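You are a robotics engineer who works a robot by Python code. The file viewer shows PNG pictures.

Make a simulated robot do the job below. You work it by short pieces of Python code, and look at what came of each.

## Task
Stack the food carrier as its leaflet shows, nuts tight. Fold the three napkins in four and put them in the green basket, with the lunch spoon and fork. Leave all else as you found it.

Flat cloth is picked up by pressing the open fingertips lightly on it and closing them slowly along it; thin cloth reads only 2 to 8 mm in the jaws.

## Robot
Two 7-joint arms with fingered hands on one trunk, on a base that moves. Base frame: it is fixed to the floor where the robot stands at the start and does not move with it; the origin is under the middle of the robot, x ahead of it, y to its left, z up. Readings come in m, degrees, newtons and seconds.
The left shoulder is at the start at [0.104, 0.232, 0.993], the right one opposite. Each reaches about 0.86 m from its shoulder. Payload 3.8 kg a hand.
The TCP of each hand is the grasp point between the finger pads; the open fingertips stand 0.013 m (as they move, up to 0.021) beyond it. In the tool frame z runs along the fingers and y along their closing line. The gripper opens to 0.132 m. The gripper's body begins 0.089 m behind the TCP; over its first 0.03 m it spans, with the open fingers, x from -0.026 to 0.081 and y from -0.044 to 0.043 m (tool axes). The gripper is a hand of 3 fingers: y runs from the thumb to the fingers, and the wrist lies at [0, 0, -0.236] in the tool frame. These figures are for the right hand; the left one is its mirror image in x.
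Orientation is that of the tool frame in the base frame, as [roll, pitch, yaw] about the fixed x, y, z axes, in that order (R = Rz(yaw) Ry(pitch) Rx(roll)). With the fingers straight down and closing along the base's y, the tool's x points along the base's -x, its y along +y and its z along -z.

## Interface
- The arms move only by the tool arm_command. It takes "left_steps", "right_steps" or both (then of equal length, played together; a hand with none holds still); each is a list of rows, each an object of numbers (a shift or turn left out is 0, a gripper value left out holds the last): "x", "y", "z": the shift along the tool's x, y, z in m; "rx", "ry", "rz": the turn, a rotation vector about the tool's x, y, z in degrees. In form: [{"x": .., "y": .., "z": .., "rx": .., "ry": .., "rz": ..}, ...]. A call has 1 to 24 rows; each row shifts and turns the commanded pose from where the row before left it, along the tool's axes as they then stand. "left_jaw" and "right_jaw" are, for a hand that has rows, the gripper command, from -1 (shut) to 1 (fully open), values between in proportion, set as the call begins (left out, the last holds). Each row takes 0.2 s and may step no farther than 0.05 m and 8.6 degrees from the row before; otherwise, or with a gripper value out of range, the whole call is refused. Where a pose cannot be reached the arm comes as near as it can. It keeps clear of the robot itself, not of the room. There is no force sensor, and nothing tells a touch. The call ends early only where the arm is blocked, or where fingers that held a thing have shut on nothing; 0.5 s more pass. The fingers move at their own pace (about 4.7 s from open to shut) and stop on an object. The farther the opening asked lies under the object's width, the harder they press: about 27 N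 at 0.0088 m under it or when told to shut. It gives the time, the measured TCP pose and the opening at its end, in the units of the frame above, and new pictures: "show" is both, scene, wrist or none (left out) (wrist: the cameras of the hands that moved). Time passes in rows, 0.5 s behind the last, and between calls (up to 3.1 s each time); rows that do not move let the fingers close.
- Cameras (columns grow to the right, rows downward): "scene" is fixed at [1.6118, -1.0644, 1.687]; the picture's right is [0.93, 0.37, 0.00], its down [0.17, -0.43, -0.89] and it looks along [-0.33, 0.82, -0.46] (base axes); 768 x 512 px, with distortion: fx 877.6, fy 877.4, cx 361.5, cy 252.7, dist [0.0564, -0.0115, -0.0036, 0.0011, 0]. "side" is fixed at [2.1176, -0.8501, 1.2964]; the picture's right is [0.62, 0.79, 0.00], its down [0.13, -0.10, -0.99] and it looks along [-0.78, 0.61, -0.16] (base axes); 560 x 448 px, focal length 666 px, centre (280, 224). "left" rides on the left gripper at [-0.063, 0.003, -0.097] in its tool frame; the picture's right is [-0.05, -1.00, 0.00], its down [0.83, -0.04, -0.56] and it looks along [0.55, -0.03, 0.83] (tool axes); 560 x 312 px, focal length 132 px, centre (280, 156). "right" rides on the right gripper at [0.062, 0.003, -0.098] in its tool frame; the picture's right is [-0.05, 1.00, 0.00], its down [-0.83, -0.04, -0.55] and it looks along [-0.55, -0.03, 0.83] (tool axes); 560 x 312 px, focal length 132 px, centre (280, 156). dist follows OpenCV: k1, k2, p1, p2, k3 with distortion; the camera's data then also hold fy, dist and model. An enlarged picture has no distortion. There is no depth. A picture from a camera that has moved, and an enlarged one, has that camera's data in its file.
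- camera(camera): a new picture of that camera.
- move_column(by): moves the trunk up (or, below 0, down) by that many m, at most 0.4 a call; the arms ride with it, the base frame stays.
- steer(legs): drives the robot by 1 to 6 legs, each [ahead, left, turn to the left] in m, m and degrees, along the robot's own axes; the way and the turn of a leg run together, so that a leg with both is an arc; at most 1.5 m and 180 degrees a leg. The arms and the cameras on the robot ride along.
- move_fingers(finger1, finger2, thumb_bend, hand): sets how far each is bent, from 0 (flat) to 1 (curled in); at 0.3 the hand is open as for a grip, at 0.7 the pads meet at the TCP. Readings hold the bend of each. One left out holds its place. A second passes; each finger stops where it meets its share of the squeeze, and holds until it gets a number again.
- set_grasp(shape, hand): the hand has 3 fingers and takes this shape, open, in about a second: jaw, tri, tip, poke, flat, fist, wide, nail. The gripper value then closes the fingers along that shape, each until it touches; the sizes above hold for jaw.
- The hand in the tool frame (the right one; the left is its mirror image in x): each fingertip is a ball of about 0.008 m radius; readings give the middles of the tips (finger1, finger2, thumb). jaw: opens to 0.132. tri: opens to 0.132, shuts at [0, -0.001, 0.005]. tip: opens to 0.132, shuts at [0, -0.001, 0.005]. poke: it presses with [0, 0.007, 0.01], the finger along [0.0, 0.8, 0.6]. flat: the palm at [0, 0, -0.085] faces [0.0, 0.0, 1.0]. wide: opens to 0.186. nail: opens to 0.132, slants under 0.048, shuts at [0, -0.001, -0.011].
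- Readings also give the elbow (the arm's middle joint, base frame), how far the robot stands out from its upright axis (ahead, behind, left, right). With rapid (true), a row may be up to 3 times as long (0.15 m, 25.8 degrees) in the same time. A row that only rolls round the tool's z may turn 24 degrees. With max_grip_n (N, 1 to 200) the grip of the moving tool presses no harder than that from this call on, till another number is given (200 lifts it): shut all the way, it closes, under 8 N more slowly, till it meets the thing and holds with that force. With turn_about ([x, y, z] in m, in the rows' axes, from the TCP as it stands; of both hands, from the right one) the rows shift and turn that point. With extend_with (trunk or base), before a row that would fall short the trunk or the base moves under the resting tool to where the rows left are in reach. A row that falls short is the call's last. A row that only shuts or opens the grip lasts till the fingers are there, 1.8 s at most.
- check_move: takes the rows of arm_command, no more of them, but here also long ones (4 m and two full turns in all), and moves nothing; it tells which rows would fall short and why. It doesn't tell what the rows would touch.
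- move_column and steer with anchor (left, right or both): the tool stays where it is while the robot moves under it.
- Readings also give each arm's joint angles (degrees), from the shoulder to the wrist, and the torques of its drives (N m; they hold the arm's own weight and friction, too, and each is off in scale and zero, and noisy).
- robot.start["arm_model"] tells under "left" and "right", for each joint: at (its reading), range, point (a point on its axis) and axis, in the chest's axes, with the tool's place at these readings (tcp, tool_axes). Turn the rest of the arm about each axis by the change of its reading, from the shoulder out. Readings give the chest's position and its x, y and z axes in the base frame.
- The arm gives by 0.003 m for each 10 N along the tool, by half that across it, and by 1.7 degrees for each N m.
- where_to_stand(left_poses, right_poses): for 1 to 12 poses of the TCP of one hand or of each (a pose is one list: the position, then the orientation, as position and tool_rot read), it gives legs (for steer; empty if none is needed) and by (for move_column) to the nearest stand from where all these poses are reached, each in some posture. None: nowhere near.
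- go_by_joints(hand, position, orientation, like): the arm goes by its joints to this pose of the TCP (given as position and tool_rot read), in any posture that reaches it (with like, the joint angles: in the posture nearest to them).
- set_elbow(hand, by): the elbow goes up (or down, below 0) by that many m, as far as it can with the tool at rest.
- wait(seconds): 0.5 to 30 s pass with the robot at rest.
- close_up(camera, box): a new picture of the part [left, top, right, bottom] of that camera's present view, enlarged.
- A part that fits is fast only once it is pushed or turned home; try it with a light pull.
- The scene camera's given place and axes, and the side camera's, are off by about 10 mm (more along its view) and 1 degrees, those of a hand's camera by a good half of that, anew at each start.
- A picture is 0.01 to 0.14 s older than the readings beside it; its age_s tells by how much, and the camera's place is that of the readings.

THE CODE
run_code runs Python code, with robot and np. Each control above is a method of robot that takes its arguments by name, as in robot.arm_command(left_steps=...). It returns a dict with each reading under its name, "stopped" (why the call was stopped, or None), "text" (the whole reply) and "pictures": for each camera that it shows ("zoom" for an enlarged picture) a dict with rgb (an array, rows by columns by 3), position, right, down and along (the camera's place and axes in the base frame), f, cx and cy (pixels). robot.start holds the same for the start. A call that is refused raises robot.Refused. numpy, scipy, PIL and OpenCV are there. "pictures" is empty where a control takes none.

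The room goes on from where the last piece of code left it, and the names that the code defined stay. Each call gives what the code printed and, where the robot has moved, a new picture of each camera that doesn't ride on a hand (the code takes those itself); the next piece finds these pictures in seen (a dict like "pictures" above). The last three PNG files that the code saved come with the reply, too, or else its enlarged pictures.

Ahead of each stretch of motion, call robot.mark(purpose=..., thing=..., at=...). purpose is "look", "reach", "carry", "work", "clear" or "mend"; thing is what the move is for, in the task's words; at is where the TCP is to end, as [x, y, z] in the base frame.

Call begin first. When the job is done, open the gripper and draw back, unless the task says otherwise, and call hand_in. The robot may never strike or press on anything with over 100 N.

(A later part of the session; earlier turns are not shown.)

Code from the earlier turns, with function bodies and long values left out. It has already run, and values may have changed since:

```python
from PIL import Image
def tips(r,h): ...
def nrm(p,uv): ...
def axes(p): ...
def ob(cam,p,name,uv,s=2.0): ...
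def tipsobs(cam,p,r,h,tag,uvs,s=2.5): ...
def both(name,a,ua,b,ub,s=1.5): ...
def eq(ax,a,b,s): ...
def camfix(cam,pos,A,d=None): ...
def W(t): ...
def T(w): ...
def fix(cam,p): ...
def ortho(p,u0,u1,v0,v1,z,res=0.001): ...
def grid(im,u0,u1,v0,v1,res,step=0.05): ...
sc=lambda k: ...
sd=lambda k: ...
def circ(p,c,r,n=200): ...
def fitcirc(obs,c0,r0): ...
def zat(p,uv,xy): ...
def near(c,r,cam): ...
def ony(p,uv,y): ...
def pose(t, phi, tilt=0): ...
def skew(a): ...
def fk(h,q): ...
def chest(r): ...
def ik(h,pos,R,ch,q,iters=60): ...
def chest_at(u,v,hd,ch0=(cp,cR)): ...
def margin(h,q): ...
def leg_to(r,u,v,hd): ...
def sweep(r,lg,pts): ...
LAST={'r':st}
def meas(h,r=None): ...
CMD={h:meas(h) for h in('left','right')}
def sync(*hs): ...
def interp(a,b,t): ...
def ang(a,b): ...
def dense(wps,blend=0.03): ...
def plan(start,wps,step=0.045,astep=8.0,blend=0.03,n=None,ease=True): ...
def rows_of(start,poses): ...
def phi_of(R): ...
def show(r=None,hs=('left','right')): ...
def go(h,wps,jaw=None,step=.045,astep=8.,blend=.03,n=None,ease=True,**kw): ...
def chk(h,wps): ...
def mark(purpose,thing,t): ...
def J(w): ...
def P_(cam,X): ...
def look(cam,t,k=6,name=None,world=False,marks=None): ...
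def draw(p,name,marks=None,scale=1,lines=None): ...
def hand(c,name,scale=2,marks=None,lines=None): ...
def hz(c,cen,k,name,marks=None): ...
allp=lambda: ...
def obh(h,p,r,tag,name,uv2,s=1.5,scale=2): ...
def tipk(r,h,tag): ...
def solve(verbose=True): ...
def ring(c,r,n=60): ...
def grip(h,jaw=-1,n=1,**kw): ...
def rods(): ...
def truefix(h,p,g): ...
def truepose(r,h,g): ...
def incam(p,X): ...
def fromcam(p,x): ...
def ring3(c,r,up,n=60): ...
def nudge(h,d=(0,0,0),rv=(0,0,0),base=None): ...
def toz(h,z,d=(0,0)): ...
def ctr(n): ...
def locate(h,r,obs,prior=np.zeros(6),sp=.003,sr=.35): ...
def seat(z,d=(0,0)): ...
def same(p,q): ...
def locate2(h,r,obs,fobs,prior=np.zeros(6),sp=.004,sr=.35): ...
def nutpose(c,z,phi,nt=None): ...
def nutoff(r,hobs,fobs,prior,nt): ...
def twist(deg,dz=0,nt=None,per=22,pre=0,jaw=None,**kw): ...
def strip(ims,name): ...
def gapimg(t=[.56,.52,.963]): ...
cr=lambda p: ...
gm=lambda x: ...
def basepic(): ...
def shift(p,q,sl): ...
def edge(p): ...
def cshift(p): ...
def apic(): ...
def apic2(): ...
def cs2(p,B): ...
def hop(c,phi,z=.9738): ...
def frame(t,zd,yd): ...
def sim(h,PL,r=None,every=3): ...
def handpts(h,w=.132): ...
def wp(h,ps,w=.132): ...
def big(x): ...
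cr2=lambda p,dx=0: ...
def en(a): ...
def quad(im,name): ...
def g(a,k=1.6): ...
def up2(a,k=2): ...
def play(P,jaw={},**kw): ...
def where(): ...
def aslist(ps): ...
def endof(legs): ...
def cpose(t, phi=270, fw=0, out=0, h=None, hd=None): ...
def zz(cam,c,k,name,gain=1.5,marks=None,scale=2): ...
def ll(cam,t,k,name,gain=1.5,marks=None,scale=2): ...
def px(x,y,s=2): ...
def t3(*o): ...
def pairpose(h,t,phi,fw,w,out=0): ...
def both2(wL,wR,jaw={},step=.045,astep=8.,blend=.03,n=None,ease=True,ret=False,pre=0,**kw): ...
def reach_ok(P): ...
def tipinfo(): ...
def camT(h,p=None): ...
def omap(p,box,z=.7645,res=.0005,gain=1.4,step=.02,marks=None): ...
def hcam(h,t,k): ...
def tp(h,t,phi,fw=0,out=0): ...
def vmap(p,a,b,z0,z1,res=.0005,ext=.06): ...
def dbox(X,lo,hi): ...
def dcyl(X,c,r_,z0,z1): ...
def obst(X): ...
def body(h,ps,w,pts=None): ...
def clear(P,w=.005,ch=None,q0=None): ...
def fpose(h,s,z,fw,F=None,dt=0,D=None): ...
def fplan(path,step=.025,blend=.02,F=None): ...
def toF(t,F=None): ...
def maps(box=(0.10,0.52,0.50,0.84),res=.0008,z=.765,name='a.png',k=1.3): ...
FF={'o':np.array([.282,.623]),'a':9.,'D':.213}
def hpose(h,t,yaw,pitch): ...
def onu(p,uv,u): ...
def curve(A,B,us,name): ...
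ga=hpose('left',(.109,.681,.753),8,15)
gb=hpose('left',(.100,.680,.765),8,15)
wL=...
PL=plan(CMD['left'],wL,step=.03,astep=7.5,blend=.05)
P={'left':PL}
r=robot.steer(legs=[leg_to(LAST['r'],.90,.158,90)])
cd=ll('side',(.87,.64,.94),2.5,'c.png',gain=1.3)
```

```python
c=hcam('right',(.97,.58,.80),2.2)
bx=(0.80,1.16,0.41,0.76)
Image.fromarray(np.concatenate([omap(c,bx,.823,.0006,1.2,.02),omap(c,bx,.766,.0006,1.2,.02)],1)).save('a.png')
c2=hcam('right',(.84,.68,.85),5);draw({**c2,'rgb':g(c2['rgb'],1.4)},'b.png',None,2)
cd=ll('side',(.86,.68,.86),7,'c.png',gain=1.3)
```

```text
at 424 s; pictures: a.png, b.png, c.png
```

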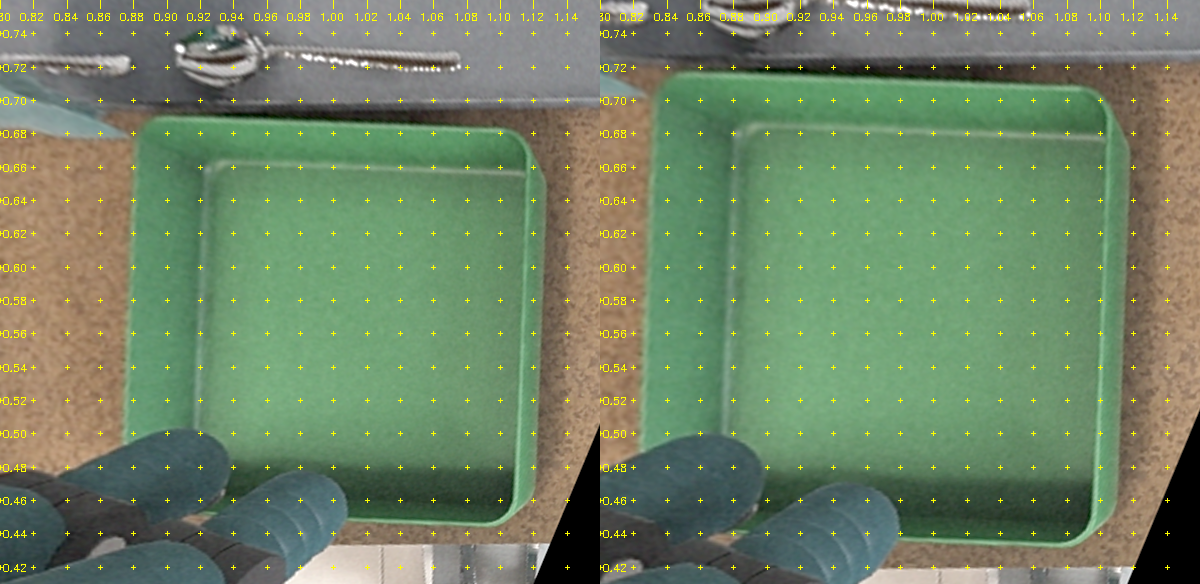

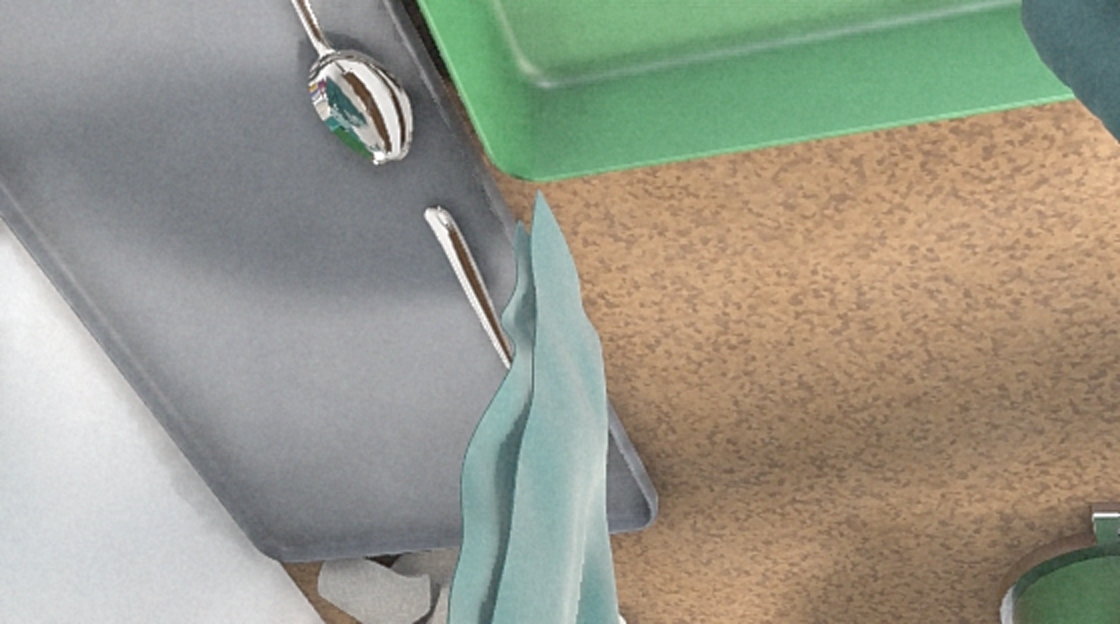

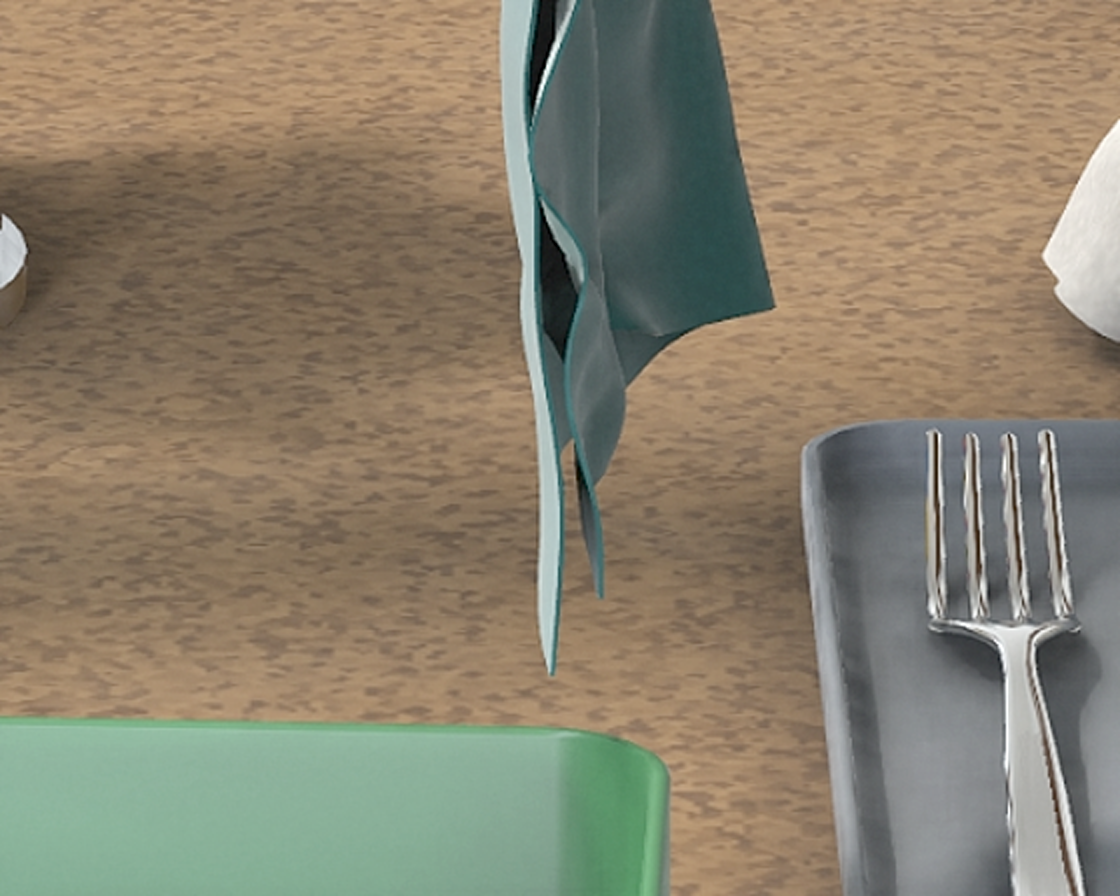

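```python
t3((c2,px(540,191)),(cd,px(552,675)))
def pp_(h,t,phi,fw):
    p,R=tp(h,t,phi,fw);return p-R[:,2]*.006,R
U0=.958
wL=[pp_('left',(.93,.60,1.098),267,8),pp_('left',(U0,.54,1.095),265,6),pp_('left',(U0,.52,1.035),265,5),pp_('left',(U0,.545,1.008),266,6),pp_('left',(U0,.60,.985),268,9),pp_('left',(U0+.001,.655,.945),268,13),pp_('left',(U0+.002,.680,.897),268,15)]
PL=plan(CMD['left'],wL,step=.025,blend=.02);print(len(PL))
P={'left':PL};clear({'left':PL,'right':[CMD['right']]*len(PL)},{'left':.005,'right':.11})
if reach_ok(P):
    mark('work','teal napkin',(U0,.68,.90))
    r=play(P);tipinfo()
    c=hcam('right',(.96,.58,.80),2.6);draw({**c,'rgb':g(c['rgb'],1.2)},'a.png',None,2)
    cd=ll('side',(.96,.60,.85),4,'b.png',gain=1.3)
    bx=(0.84,1.14,0.43,0.73)
    Image.fromarray(np.concatenate([omap(c,bx,.768,.0006,1.2,.02),omap(camT('left'),bx,.768,.0006,1.2,.02)],1)).save('c.png')
```

```text
[0.8818 0.6766 0.8318] [0.0026, 0.0026]
20
left {'shelf': (0.065, 0, 16), 'basket': (0.064, 19, 6)} ik 0.0002 q [139, 23, -118, 86, -69, 51, 62] [157, 49, -102, 105, -48, 75, 81]
right {} ik 0.0 q [122, 87, -69, 125, 111, -99, -92] [122, 87, -69, 125, 111, -99, -92]
hands 0.091
t 428.2 stopped None
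  left T [0.9546 0.6849 0.9005] phi 267.7 z [ 0.007  0.259 -0.966] w 0.0 err [-0.0013  0.0005 -0.0008] 0.3 q [ 136.   24. -114.   86.  -73.   54.   80.] elb [0.713 0.521 1.274]
left [[0.9464, 0.6746, 0.8932], [0.9697, 0.675, 0.8952], [0.9588, 0.6845, 0.898]] [17.85, 5.88, 5.15, -2.94, -0.17, 0.07, 0.14] [0.7, 0.71, 0.7]
right [[1.1262, 0.5018, 1.0723], [1.1032, 0.5095, 1.0739], [1.1572, 0.6217, 1.0959]] [12.16, 1.51, 4.89, -3.39, -0.15, 0.15, -0.08] [0.37, 0.37, 0.38]
at 428 s; pictures: scene, side, a.png, b.png, c.png
```

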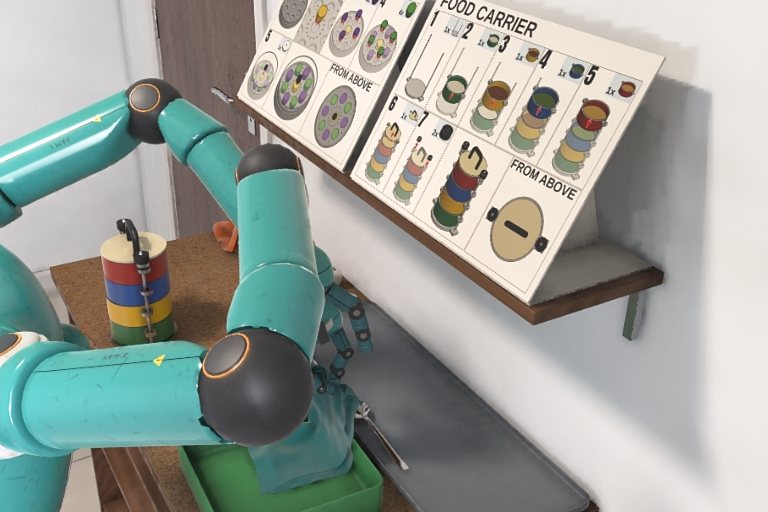

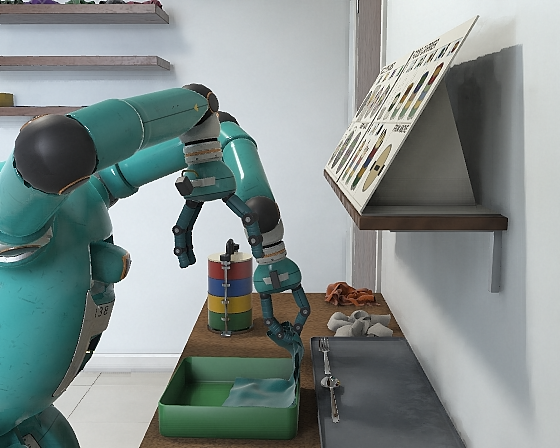

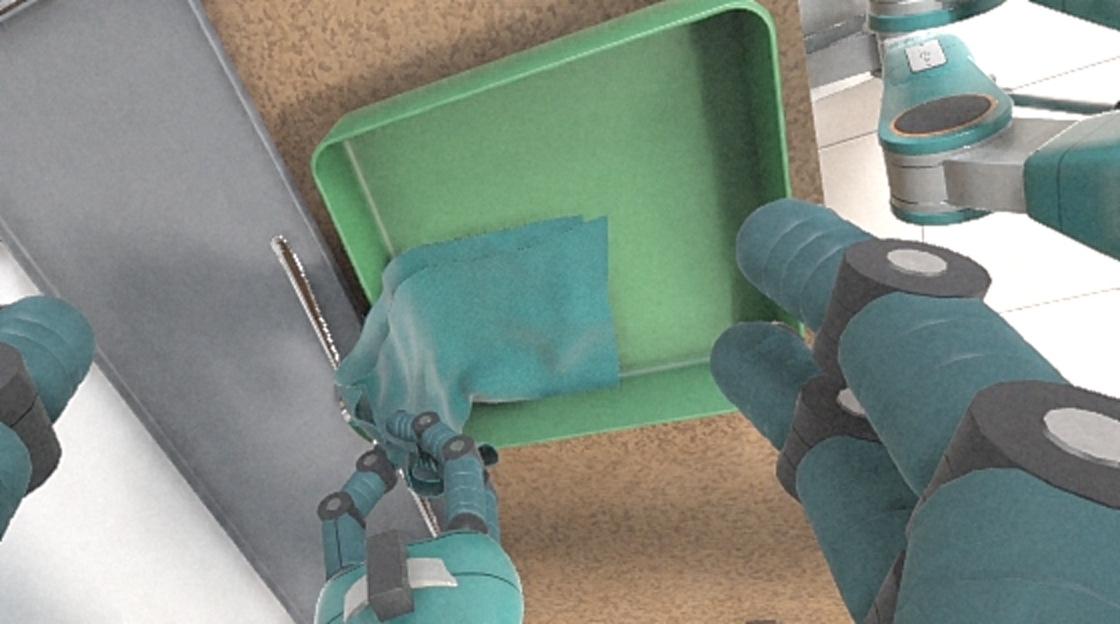

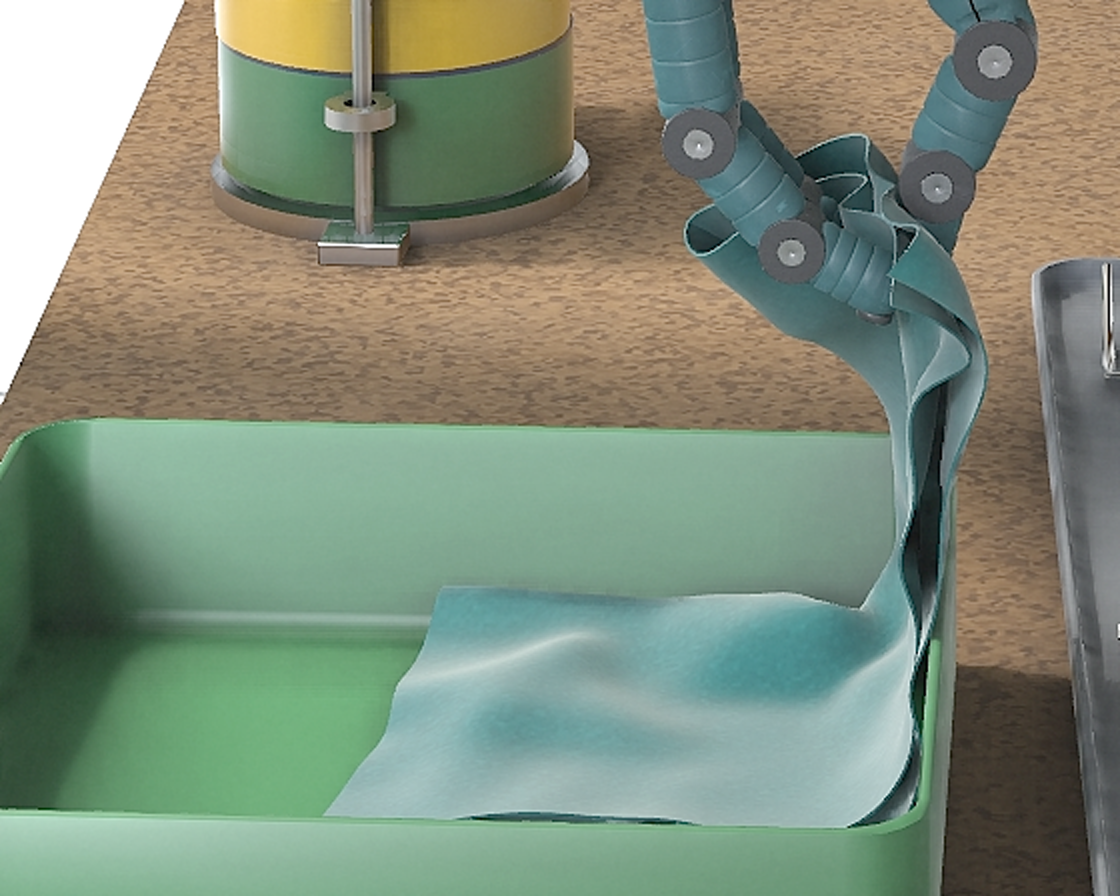

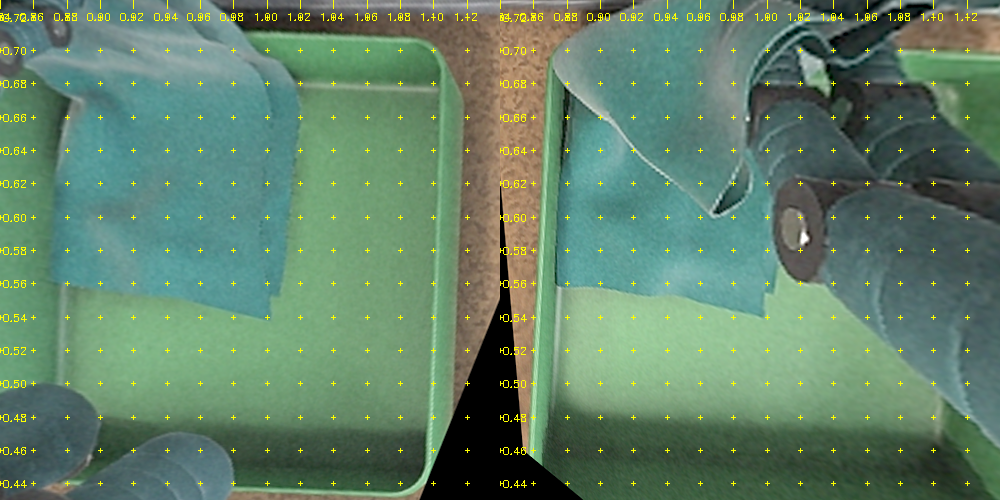

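```python
wL=[pp_('left',(.957,.632,.872),266,15),pp_('left',(.953,.587,.833),264,15),pp_('left',(.952,.570,.808),263,15),pp_('left',(.952,.578,.791),263,15)]
PL=plan(CMD['left'],wL,step=.02,blend=.015);print(len(PL))
P={'left':PL};clear(P,.03)
def bview(name='a.png'):
    c=hcam('right',(.96,.58,.79),3.2);draw({**c,'rgb':g(c['rgb'],1.2)},name,None,2)
    cd=ll('side',(.97,.59,.80),5,'b.png',gain=1.3)
    bx=(0.84,1.14,0.43,0.73)
    Image.fromarray(np.concatenate([omap(c,bx,.775,.0006,1.2,.02),omap(camT('left'),bx,.775,.0006,1.2,.02)],1)).save('c.png')
if reach_ok(P):
    mark('work','teal napkin',(.952,.578,.797))
    r=play(P);tipinfo();bview()
```

```text
10
left {'basket': (0.043, 9, 10)} ik 0.0001 q [135, 16, -123, 88, -95, 40, 82] [139, 24, -115, 107, -74, 53, 110]
t 430.7 stopped None
  left T [0.947  0.5825 0.7945] phi 263.0 z [ 0.03   0.257 -0.966] w 0.0 err [-0.0008  0.0001 -0.0008] 0.1 q [ 135.   16. -124.  105.  -95.   40.  109.] elb [0.751 0.519 1.255]
left [[0.9385, 0.5732, 0.7872], [0.9618, 0.5717, 0.7893], [0.9517, 0.582, 0.792]] [15.67, 5.96, 4.21, -1.18, -0.1, 0.24, 0.18] [0.7, 0.71, 0.7]
right [[1.1263, 0.502, 1.0718], [1.1033, 0.5097, 1.0734], [1.1575, 0.6218, 1.0954]] [12.91, 0.88, 5.65, -3.22, -0.11, 0.02, -0.08] [0.37, 0.37, 0.38]
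at 431 s; pictures: scene, side, a.png, b.png, c.png
```

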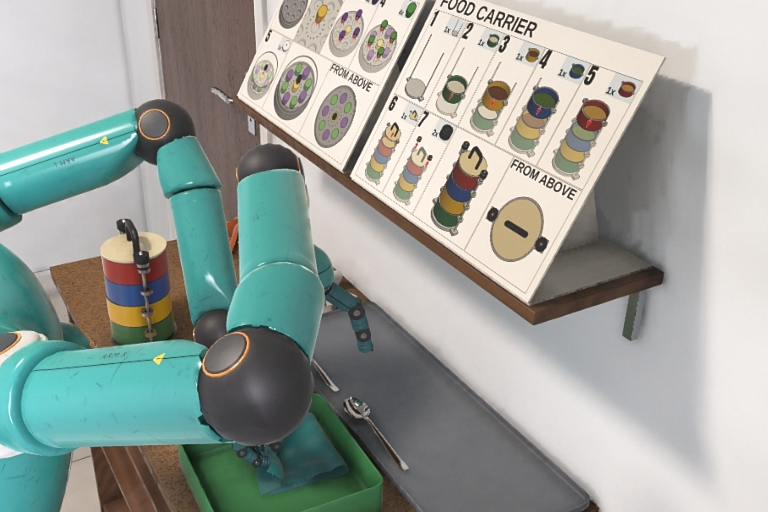

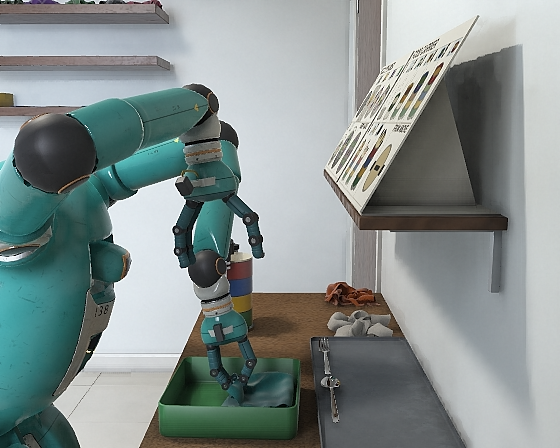

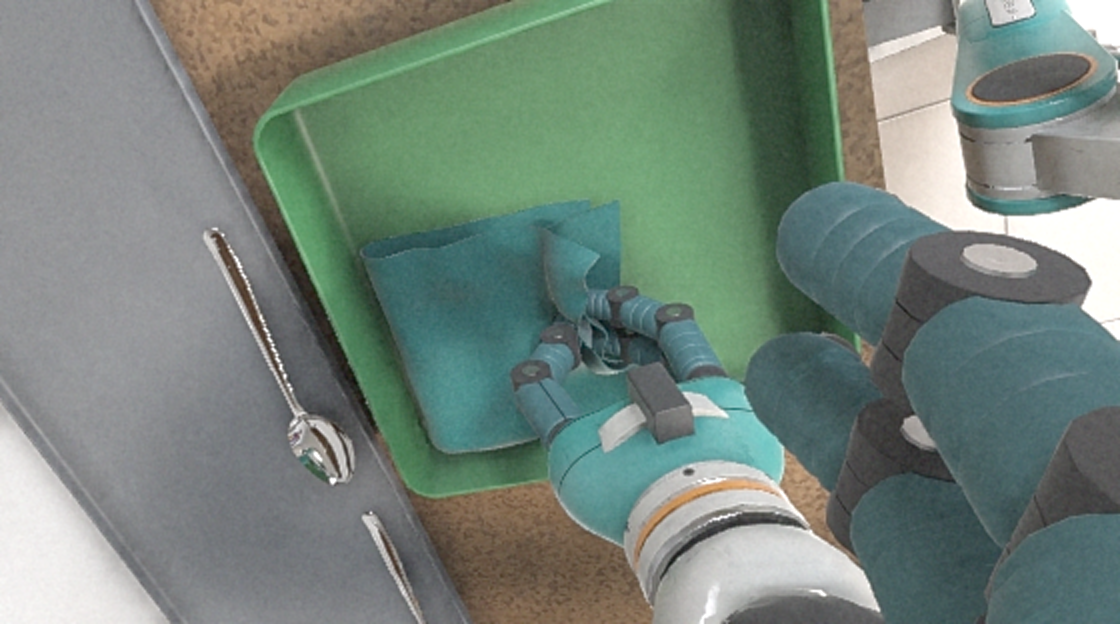

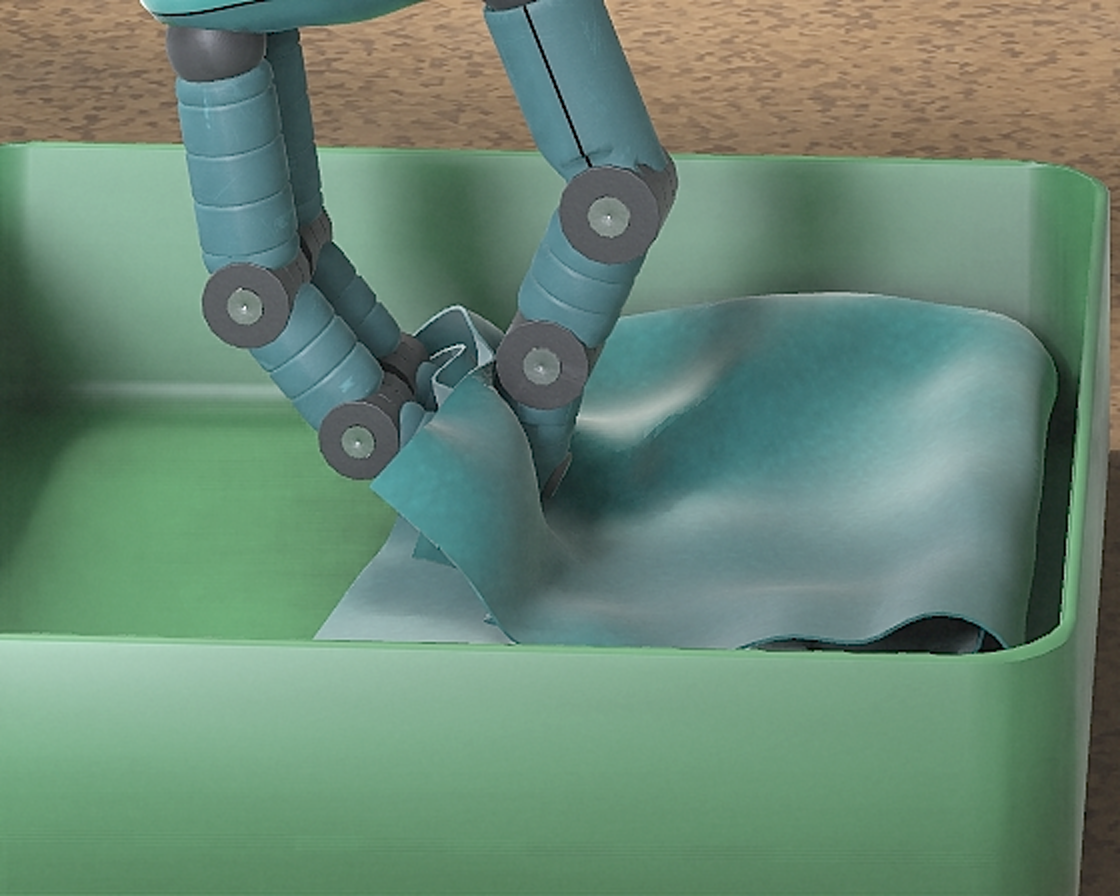

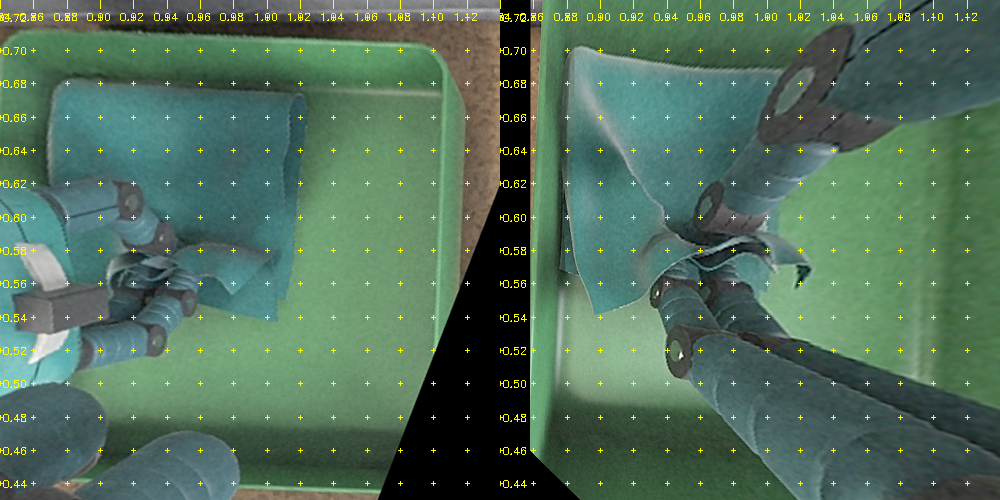

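```python
b1=pp_('left',(.953,.566,.792),263,8);b2=pp_('left',(.953,.535,.792),263,-2);b3=pp_('left',(.94,.53,.90),263,0)
PL=plan(CMD['left'],[b1],n=3,ease=False)+plan(b1,[b2,b3],n=8,blend=.012)
P={'left':PL};clear(P,.03)
mark('clear','teal napkin',T(b3[0]))
r=play(P,{'left':J(.03)});tipinfo();bview()
```

```text
left {'basket': (0.03, 5, 3)} ik 0.0002 q [129, 17, -123, 100, -91, 40, 84] [139, 30, -110, 108, -65, 55, 105]
t 433.5 stopped None
  left T [0.9349 0.5358 0.904 ] phi 263.0 z [ 0.002  0.002 -1.   ] w 0.0308 err [-0.0011 -0.0002 -0.0005] 0.1 q [ 139.   30. -110.  108.  -65.   55.   84.] elb [0.683 0.512 1.302]
left [[0.9249, 0.5082, 0.9], [0.9472, 0.5059, 0.9007], [0.9417, 0.5537, 0.9013]] [15.52, 5.33, 5.63, -2.14, 0.12, 0.14, 0.15] [0.61, 0.61, 0.61]
right [[1.1264, 0.5018, 1.0718], [1.1034, 0.5095, 1.0734], [1.1576, 0.6217, 1.0954]] [12.71, 1.04, 5.6, -3.56, -0.09, 0.06, -0.06] [0.37, 0.37, 0.38]
at 433 s; pictures: scene, side, a.png, b.png, c.png
```

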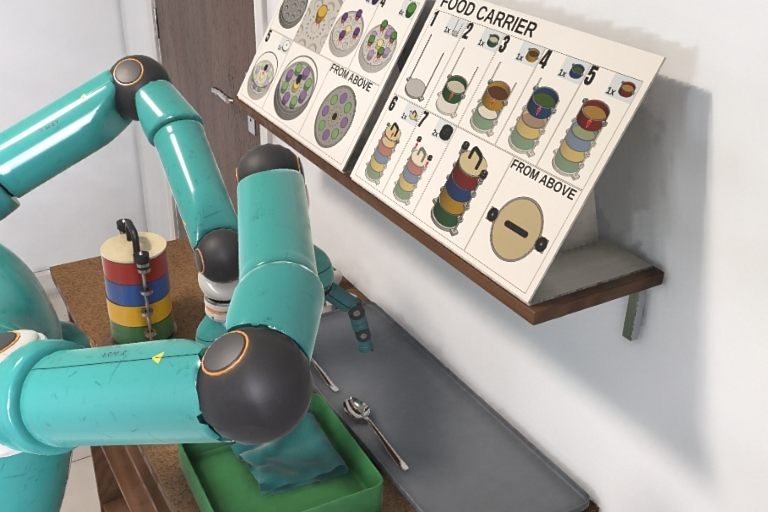

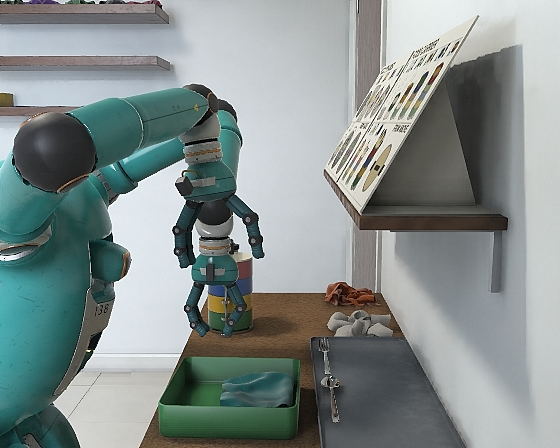

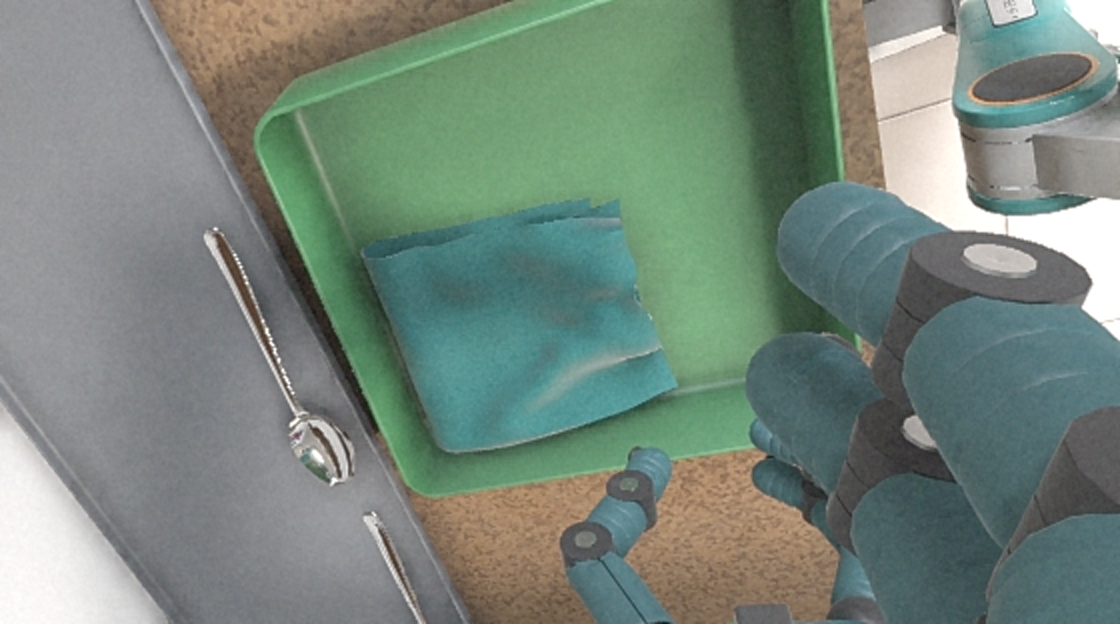

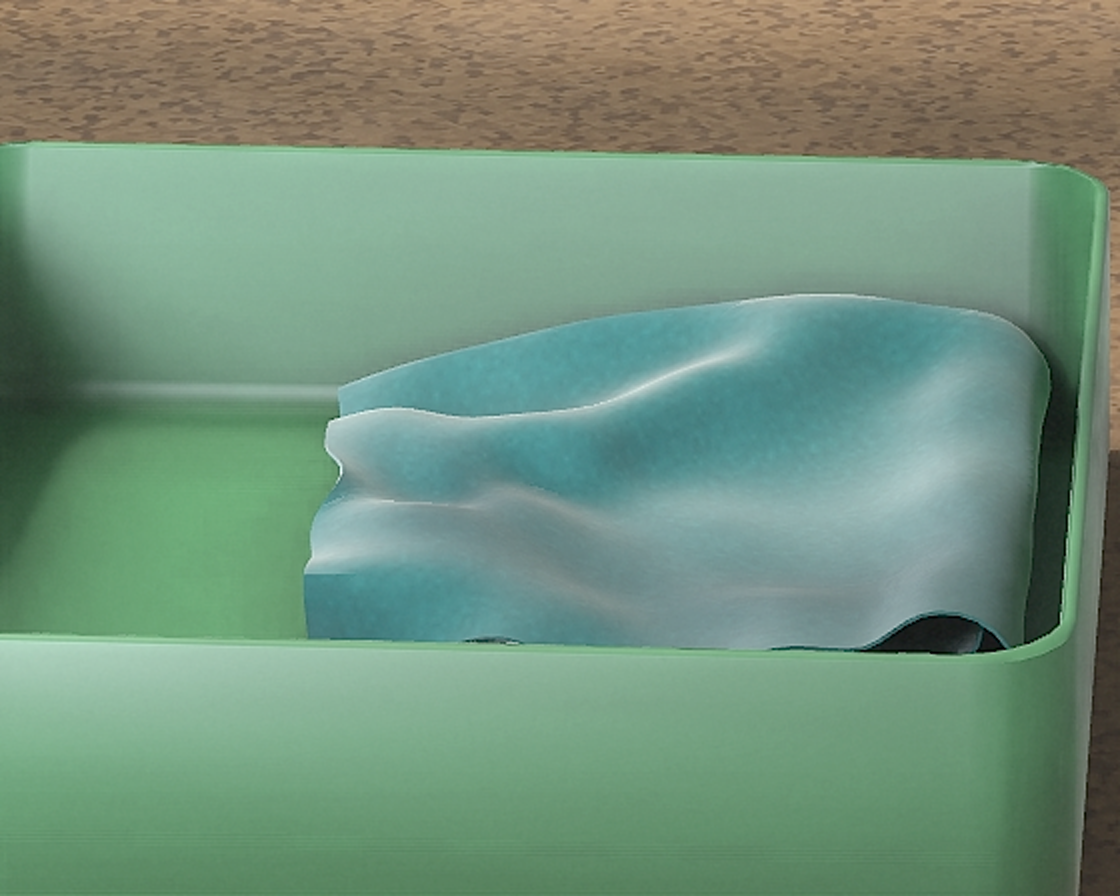

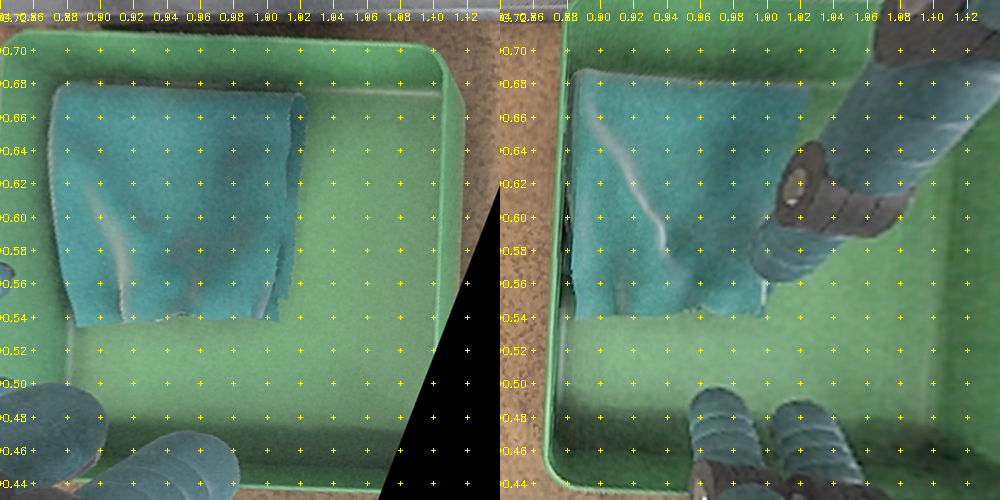

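```python
import inspect
print(where())
print(FF)
from PIL import Image
p=robot.camera(camera='scene')['pictures']['scene']; Image.fromarray(p['rgb']).resize((1536,1024),Image.LANCZOS).save('s.png')
p=robot.camera(camera='side')['pictures']['side']; Image.fromarray(p['rgb']).resize((1120,896),Image.LANCZOS).save('sd.png')
```

```text
(np.float64(0.891228184550696), np.float64(0.16310371872667617), 90.7)
{'o': array([0.282, 0.623]), 'a': 9.0, 'D': 0.213}
at 433 s; pictures: s.png, sd.png
```

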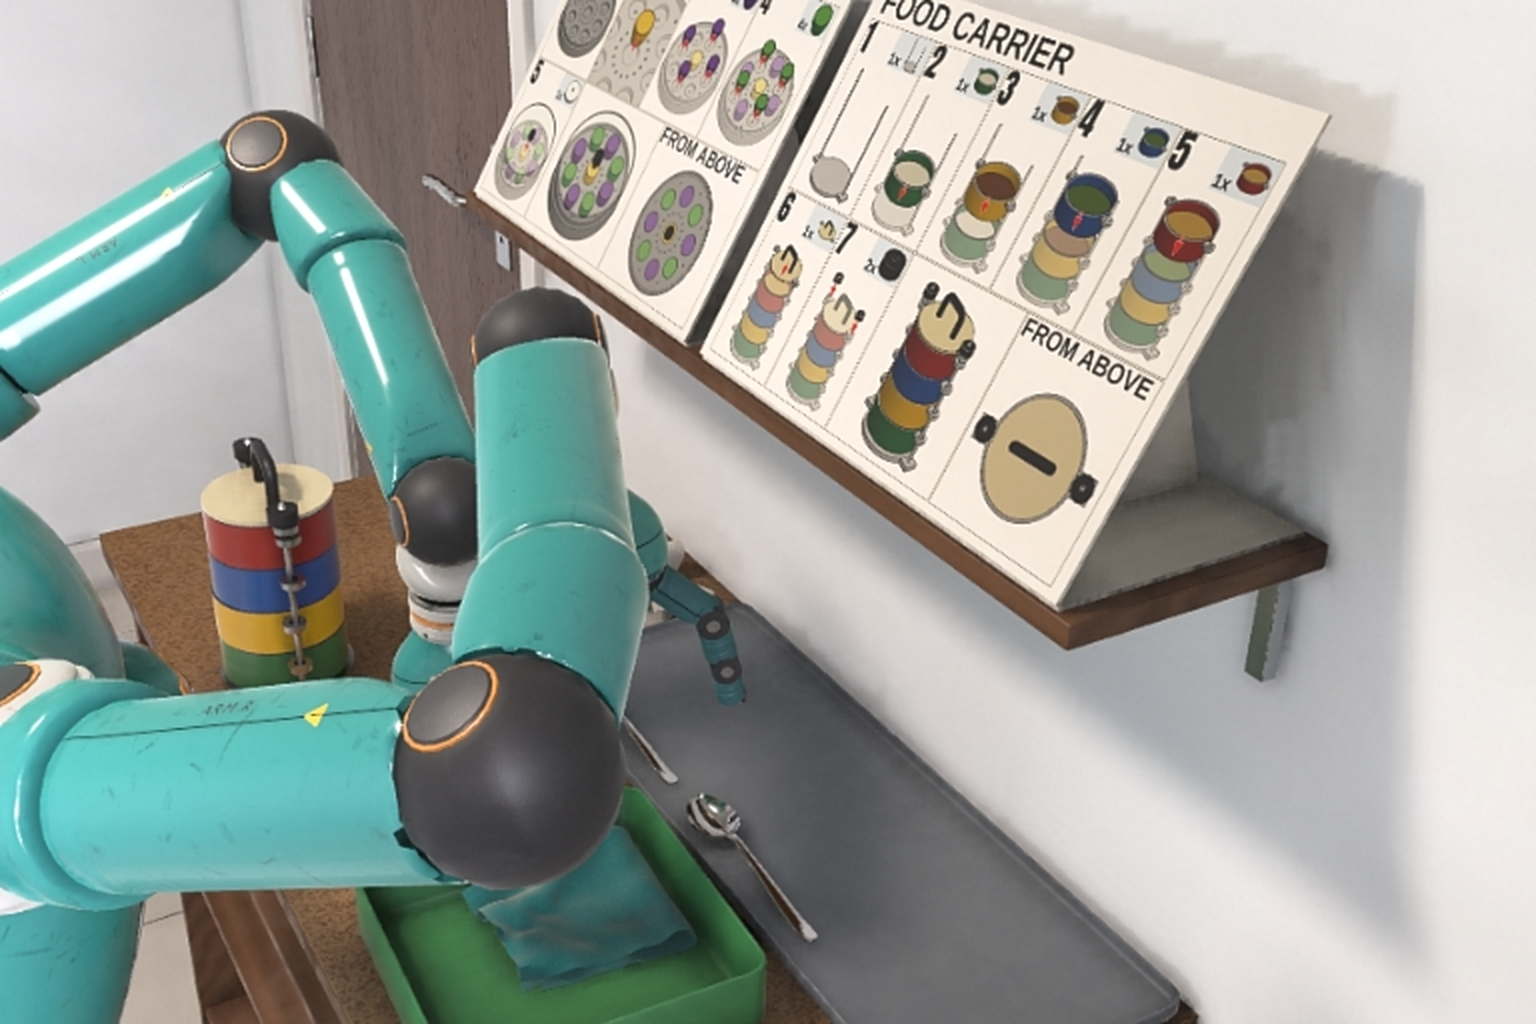

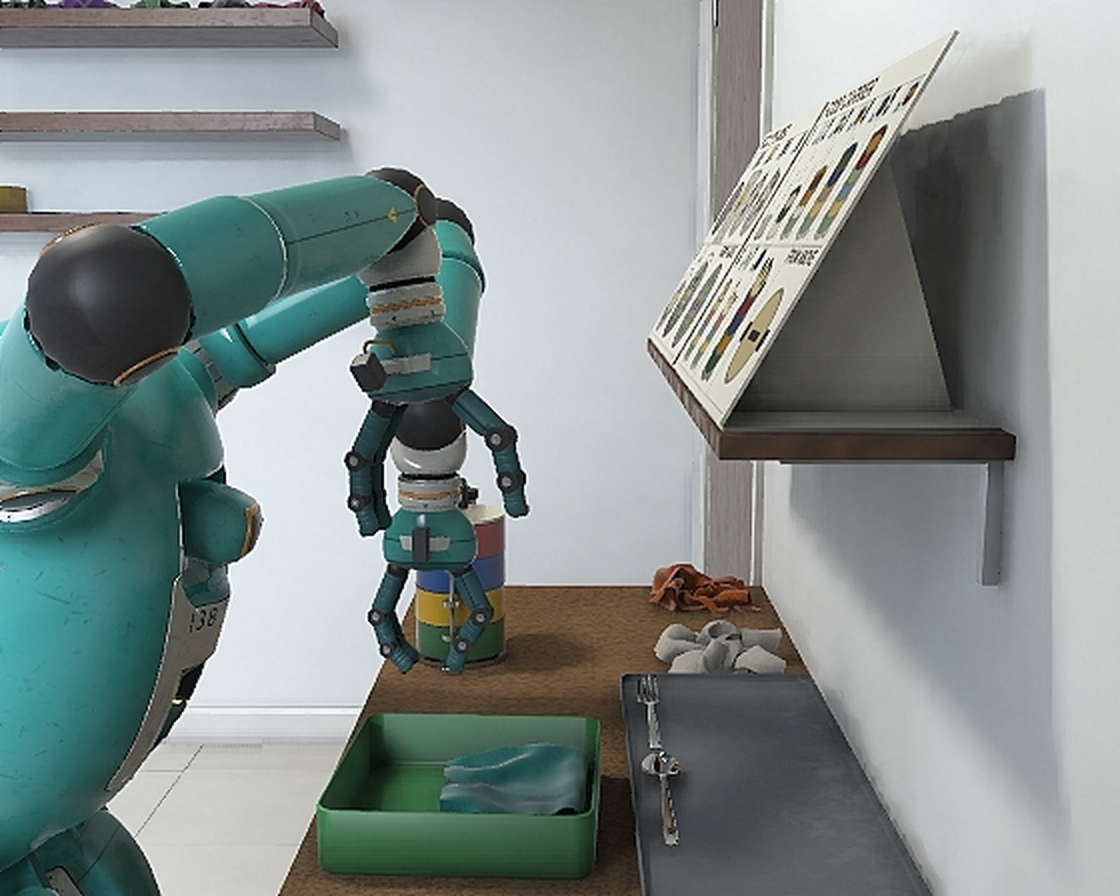

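```python
print(CMD)
print(tp('left',(0.9,0.55,1.09),270,0))
print(cpose((0.9,0.55,1.09),270,0))
print(pp_('left',(0.9,0.55,1.09),270,0))
show()
print(tipinfo())
import dis
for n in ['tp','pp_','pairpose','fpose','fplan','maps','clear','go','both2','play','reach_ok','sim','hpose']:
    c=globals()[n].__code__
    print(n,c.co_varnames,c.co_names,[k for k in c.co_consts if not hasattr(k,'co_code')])
```

```text
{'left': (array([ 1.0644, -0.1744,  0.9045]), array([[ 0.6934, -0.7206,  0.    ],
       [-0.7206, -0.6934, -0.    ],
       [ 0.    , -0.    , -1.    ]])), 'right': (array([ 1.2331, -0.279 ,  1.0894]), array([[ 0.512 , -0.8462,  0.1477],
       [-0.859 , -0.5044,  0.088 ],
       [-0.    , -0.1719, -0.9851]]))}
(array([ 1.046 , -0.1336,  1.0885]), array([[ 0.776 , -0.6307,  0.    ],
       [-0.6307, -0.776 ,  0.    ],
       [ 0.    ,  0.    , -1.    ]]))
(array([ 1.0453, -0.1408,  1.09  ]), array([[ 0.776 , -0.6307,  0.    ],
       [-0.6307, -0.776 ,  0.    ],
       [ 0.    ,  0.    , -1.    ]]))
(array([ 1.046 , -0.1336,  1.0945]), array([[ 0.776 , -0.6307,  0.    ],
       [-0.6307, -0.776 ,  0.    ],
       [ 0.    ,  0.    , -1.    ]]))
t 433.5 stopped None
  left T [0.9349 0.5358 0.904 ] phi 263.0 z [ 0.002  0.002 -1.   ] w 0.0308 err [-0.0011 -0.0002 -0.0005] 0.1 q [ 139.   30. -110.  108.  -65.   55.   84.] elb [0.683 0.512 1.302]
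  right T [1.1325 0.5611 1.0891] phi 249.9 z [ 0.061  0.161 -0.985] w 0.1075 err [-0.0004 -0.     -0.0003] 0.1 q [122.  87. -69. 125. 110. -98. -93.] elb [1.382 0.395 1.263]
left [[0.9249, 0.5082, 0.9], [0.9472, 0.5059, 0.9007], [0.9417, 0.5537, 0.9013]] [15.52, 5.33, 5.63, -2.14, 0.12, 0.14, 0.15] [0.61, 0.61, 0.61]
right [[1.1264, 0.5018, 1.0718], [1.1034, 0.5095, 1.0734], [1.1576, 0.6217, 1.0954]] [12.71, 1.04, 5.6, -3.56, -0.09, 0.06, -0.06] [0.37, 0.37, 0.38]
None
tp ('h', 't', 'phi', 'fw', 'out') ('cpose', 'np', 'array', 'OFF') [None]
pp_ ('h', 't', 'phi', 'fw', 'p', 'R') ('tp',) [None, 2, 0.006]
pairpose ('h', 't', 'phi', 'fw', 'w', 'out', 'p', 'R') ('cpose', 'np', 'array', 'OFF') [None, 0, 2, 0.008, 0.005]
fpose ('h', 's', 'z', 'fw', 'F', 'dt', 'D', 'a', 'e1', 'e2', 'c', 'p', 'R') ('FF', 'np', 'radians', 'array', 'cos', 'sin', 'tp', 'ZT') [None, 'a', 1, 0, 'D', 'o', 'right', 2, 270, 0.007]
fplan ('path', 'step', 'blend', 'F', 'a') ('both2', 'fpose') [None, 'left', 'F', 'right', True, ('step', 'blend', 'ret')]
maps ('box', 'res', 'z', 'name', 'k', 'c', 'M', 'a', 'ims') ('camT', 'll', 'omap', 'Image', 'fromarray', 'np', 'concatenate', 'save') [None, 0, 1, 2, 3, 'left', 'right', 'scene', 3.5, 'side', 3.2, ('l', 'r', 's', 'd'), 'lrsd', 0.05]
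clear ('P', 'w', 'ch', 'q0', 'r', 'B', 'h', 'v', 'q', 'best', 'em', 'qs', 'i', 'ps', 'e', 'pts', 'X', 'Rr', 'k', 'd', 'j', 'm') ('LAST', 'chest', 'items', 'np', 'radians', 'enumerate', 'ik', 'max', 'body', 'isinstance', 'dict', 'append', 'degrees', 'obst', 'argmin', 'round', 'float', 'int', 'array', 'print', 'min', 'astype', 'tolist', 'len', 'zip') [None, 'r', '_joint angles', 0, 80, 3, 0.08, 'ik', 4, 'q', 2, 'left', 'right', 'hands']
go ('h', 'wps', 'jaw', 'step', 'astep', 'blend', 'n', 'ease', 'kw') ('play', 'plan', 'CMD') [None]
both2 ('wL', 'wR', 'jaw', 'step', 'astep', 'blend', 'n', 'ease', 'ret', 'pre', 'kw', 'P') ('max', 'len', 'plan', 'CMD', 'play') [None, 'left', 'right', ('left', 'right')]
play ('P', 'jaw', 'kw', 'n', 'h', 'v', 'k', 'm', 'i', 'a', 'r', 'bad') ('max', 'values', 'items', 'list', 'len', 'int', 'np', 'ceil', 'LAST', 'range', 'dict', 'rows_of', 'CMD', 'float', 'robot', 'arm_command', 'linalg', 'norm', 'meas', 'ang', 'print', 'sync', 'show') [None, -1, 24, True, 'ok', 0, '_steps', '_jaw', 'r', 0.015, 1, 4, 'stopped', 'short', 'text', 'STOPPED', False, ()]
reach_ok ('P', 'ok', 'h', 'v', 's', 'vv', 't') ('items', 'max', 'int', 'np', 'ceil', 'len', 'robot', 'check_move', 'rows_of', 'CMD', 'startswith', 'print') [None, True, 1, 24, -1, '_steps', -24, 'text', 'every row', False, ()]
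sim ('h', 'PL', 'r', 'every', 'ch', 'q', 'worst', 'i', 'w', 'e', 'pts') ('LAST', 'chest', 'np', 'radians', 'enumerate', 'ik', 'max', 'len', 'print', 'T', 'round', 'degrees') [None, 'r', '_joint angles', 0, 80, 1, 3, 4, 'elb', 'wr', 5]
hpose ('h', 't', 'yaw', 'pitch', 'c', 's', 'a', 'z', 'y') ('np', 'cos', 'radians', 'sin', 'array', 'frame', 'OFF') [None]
at 433 s; pictures: none, as the robot has not moved
```

```python
P={'left':plan(CMD['left'],[tp('left',(0.91,0.56,1.02),266,4),tp('left',(0.80,0.62,1.09),270,10)],step=0.045)}
print(len(P['left']),reach_ok(P)); clear(P,0.11)
if reach_ok(P):
    mark('reach','orange napkin',(0.13,0.76,0.86))
    play(P,{'left':J(0.11)})
    if LAST['ok']:
        r=robot.steer(legs=[leg_to(LAST['r'],0.225,.158,90)]);LAST['r']=r;sync()
        print(r['text'][:300]); print(where()); show()
        hand('left','a.png');hand('right','b.png')
```

```text
7 True
left {} ik 0.0 q [140, 32, -109, 106, -63, 57, 67] [151, 59, -106, 108, -58, 74, 83]
t 435.4 stopped None
  left T [0.7947 0.6253 1.0887] phi 269.7 z [ 0.001  0.174 -0.985] w 0.1099 err [-0.0013 -0.0007  0.0002] 0.3 q [ 152.   60. -108.  106.  -60.   74.   66.] elb [0.538 0.437 1.363]
time: 441.5
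left_position: [0.4823, 0.4056, 1.0884]
left_tool_rot: [-170.0, 0.0, -39.4]
left_width: 0.1099
left_shape: jaw
left_bend: [0.37, 0.37, 0.37]
left_fingertips: [[-0.0123, 0.0639, 0.0063], [0.0119, 0.0628, 0.0066], [0.0, -0.0643, 0.0043]]
left_joint angles: [152.0, 59.4, -108.3, 106.2, -59.
(np.float64(0.21873099994009326), np.float64(0.15610967191435302), 90.4)
t 441.5 stopped None
  left T [0.1185 0.6189 1.0884] phi 269.7 z [ 0.001  0.174 -0.985] w 0.1099 err [0. 0. 0.] 0.0 q [ 152.   59. -108.  106.  -60.   74.   66.] elb [-0.138  0.43   1.363]
  right T [0.4555 0.5542 1.0896] phi 249.9 z [ 0.061  0.161 -0.985] w 0.1075 err [0. 0. 0.] 0.0 q [122.  87. -69. 125. 111. -99. -92.] elb [0.705 0.388 1.261]
at 442 s; pictures: scene, side, a.png, b.png
```

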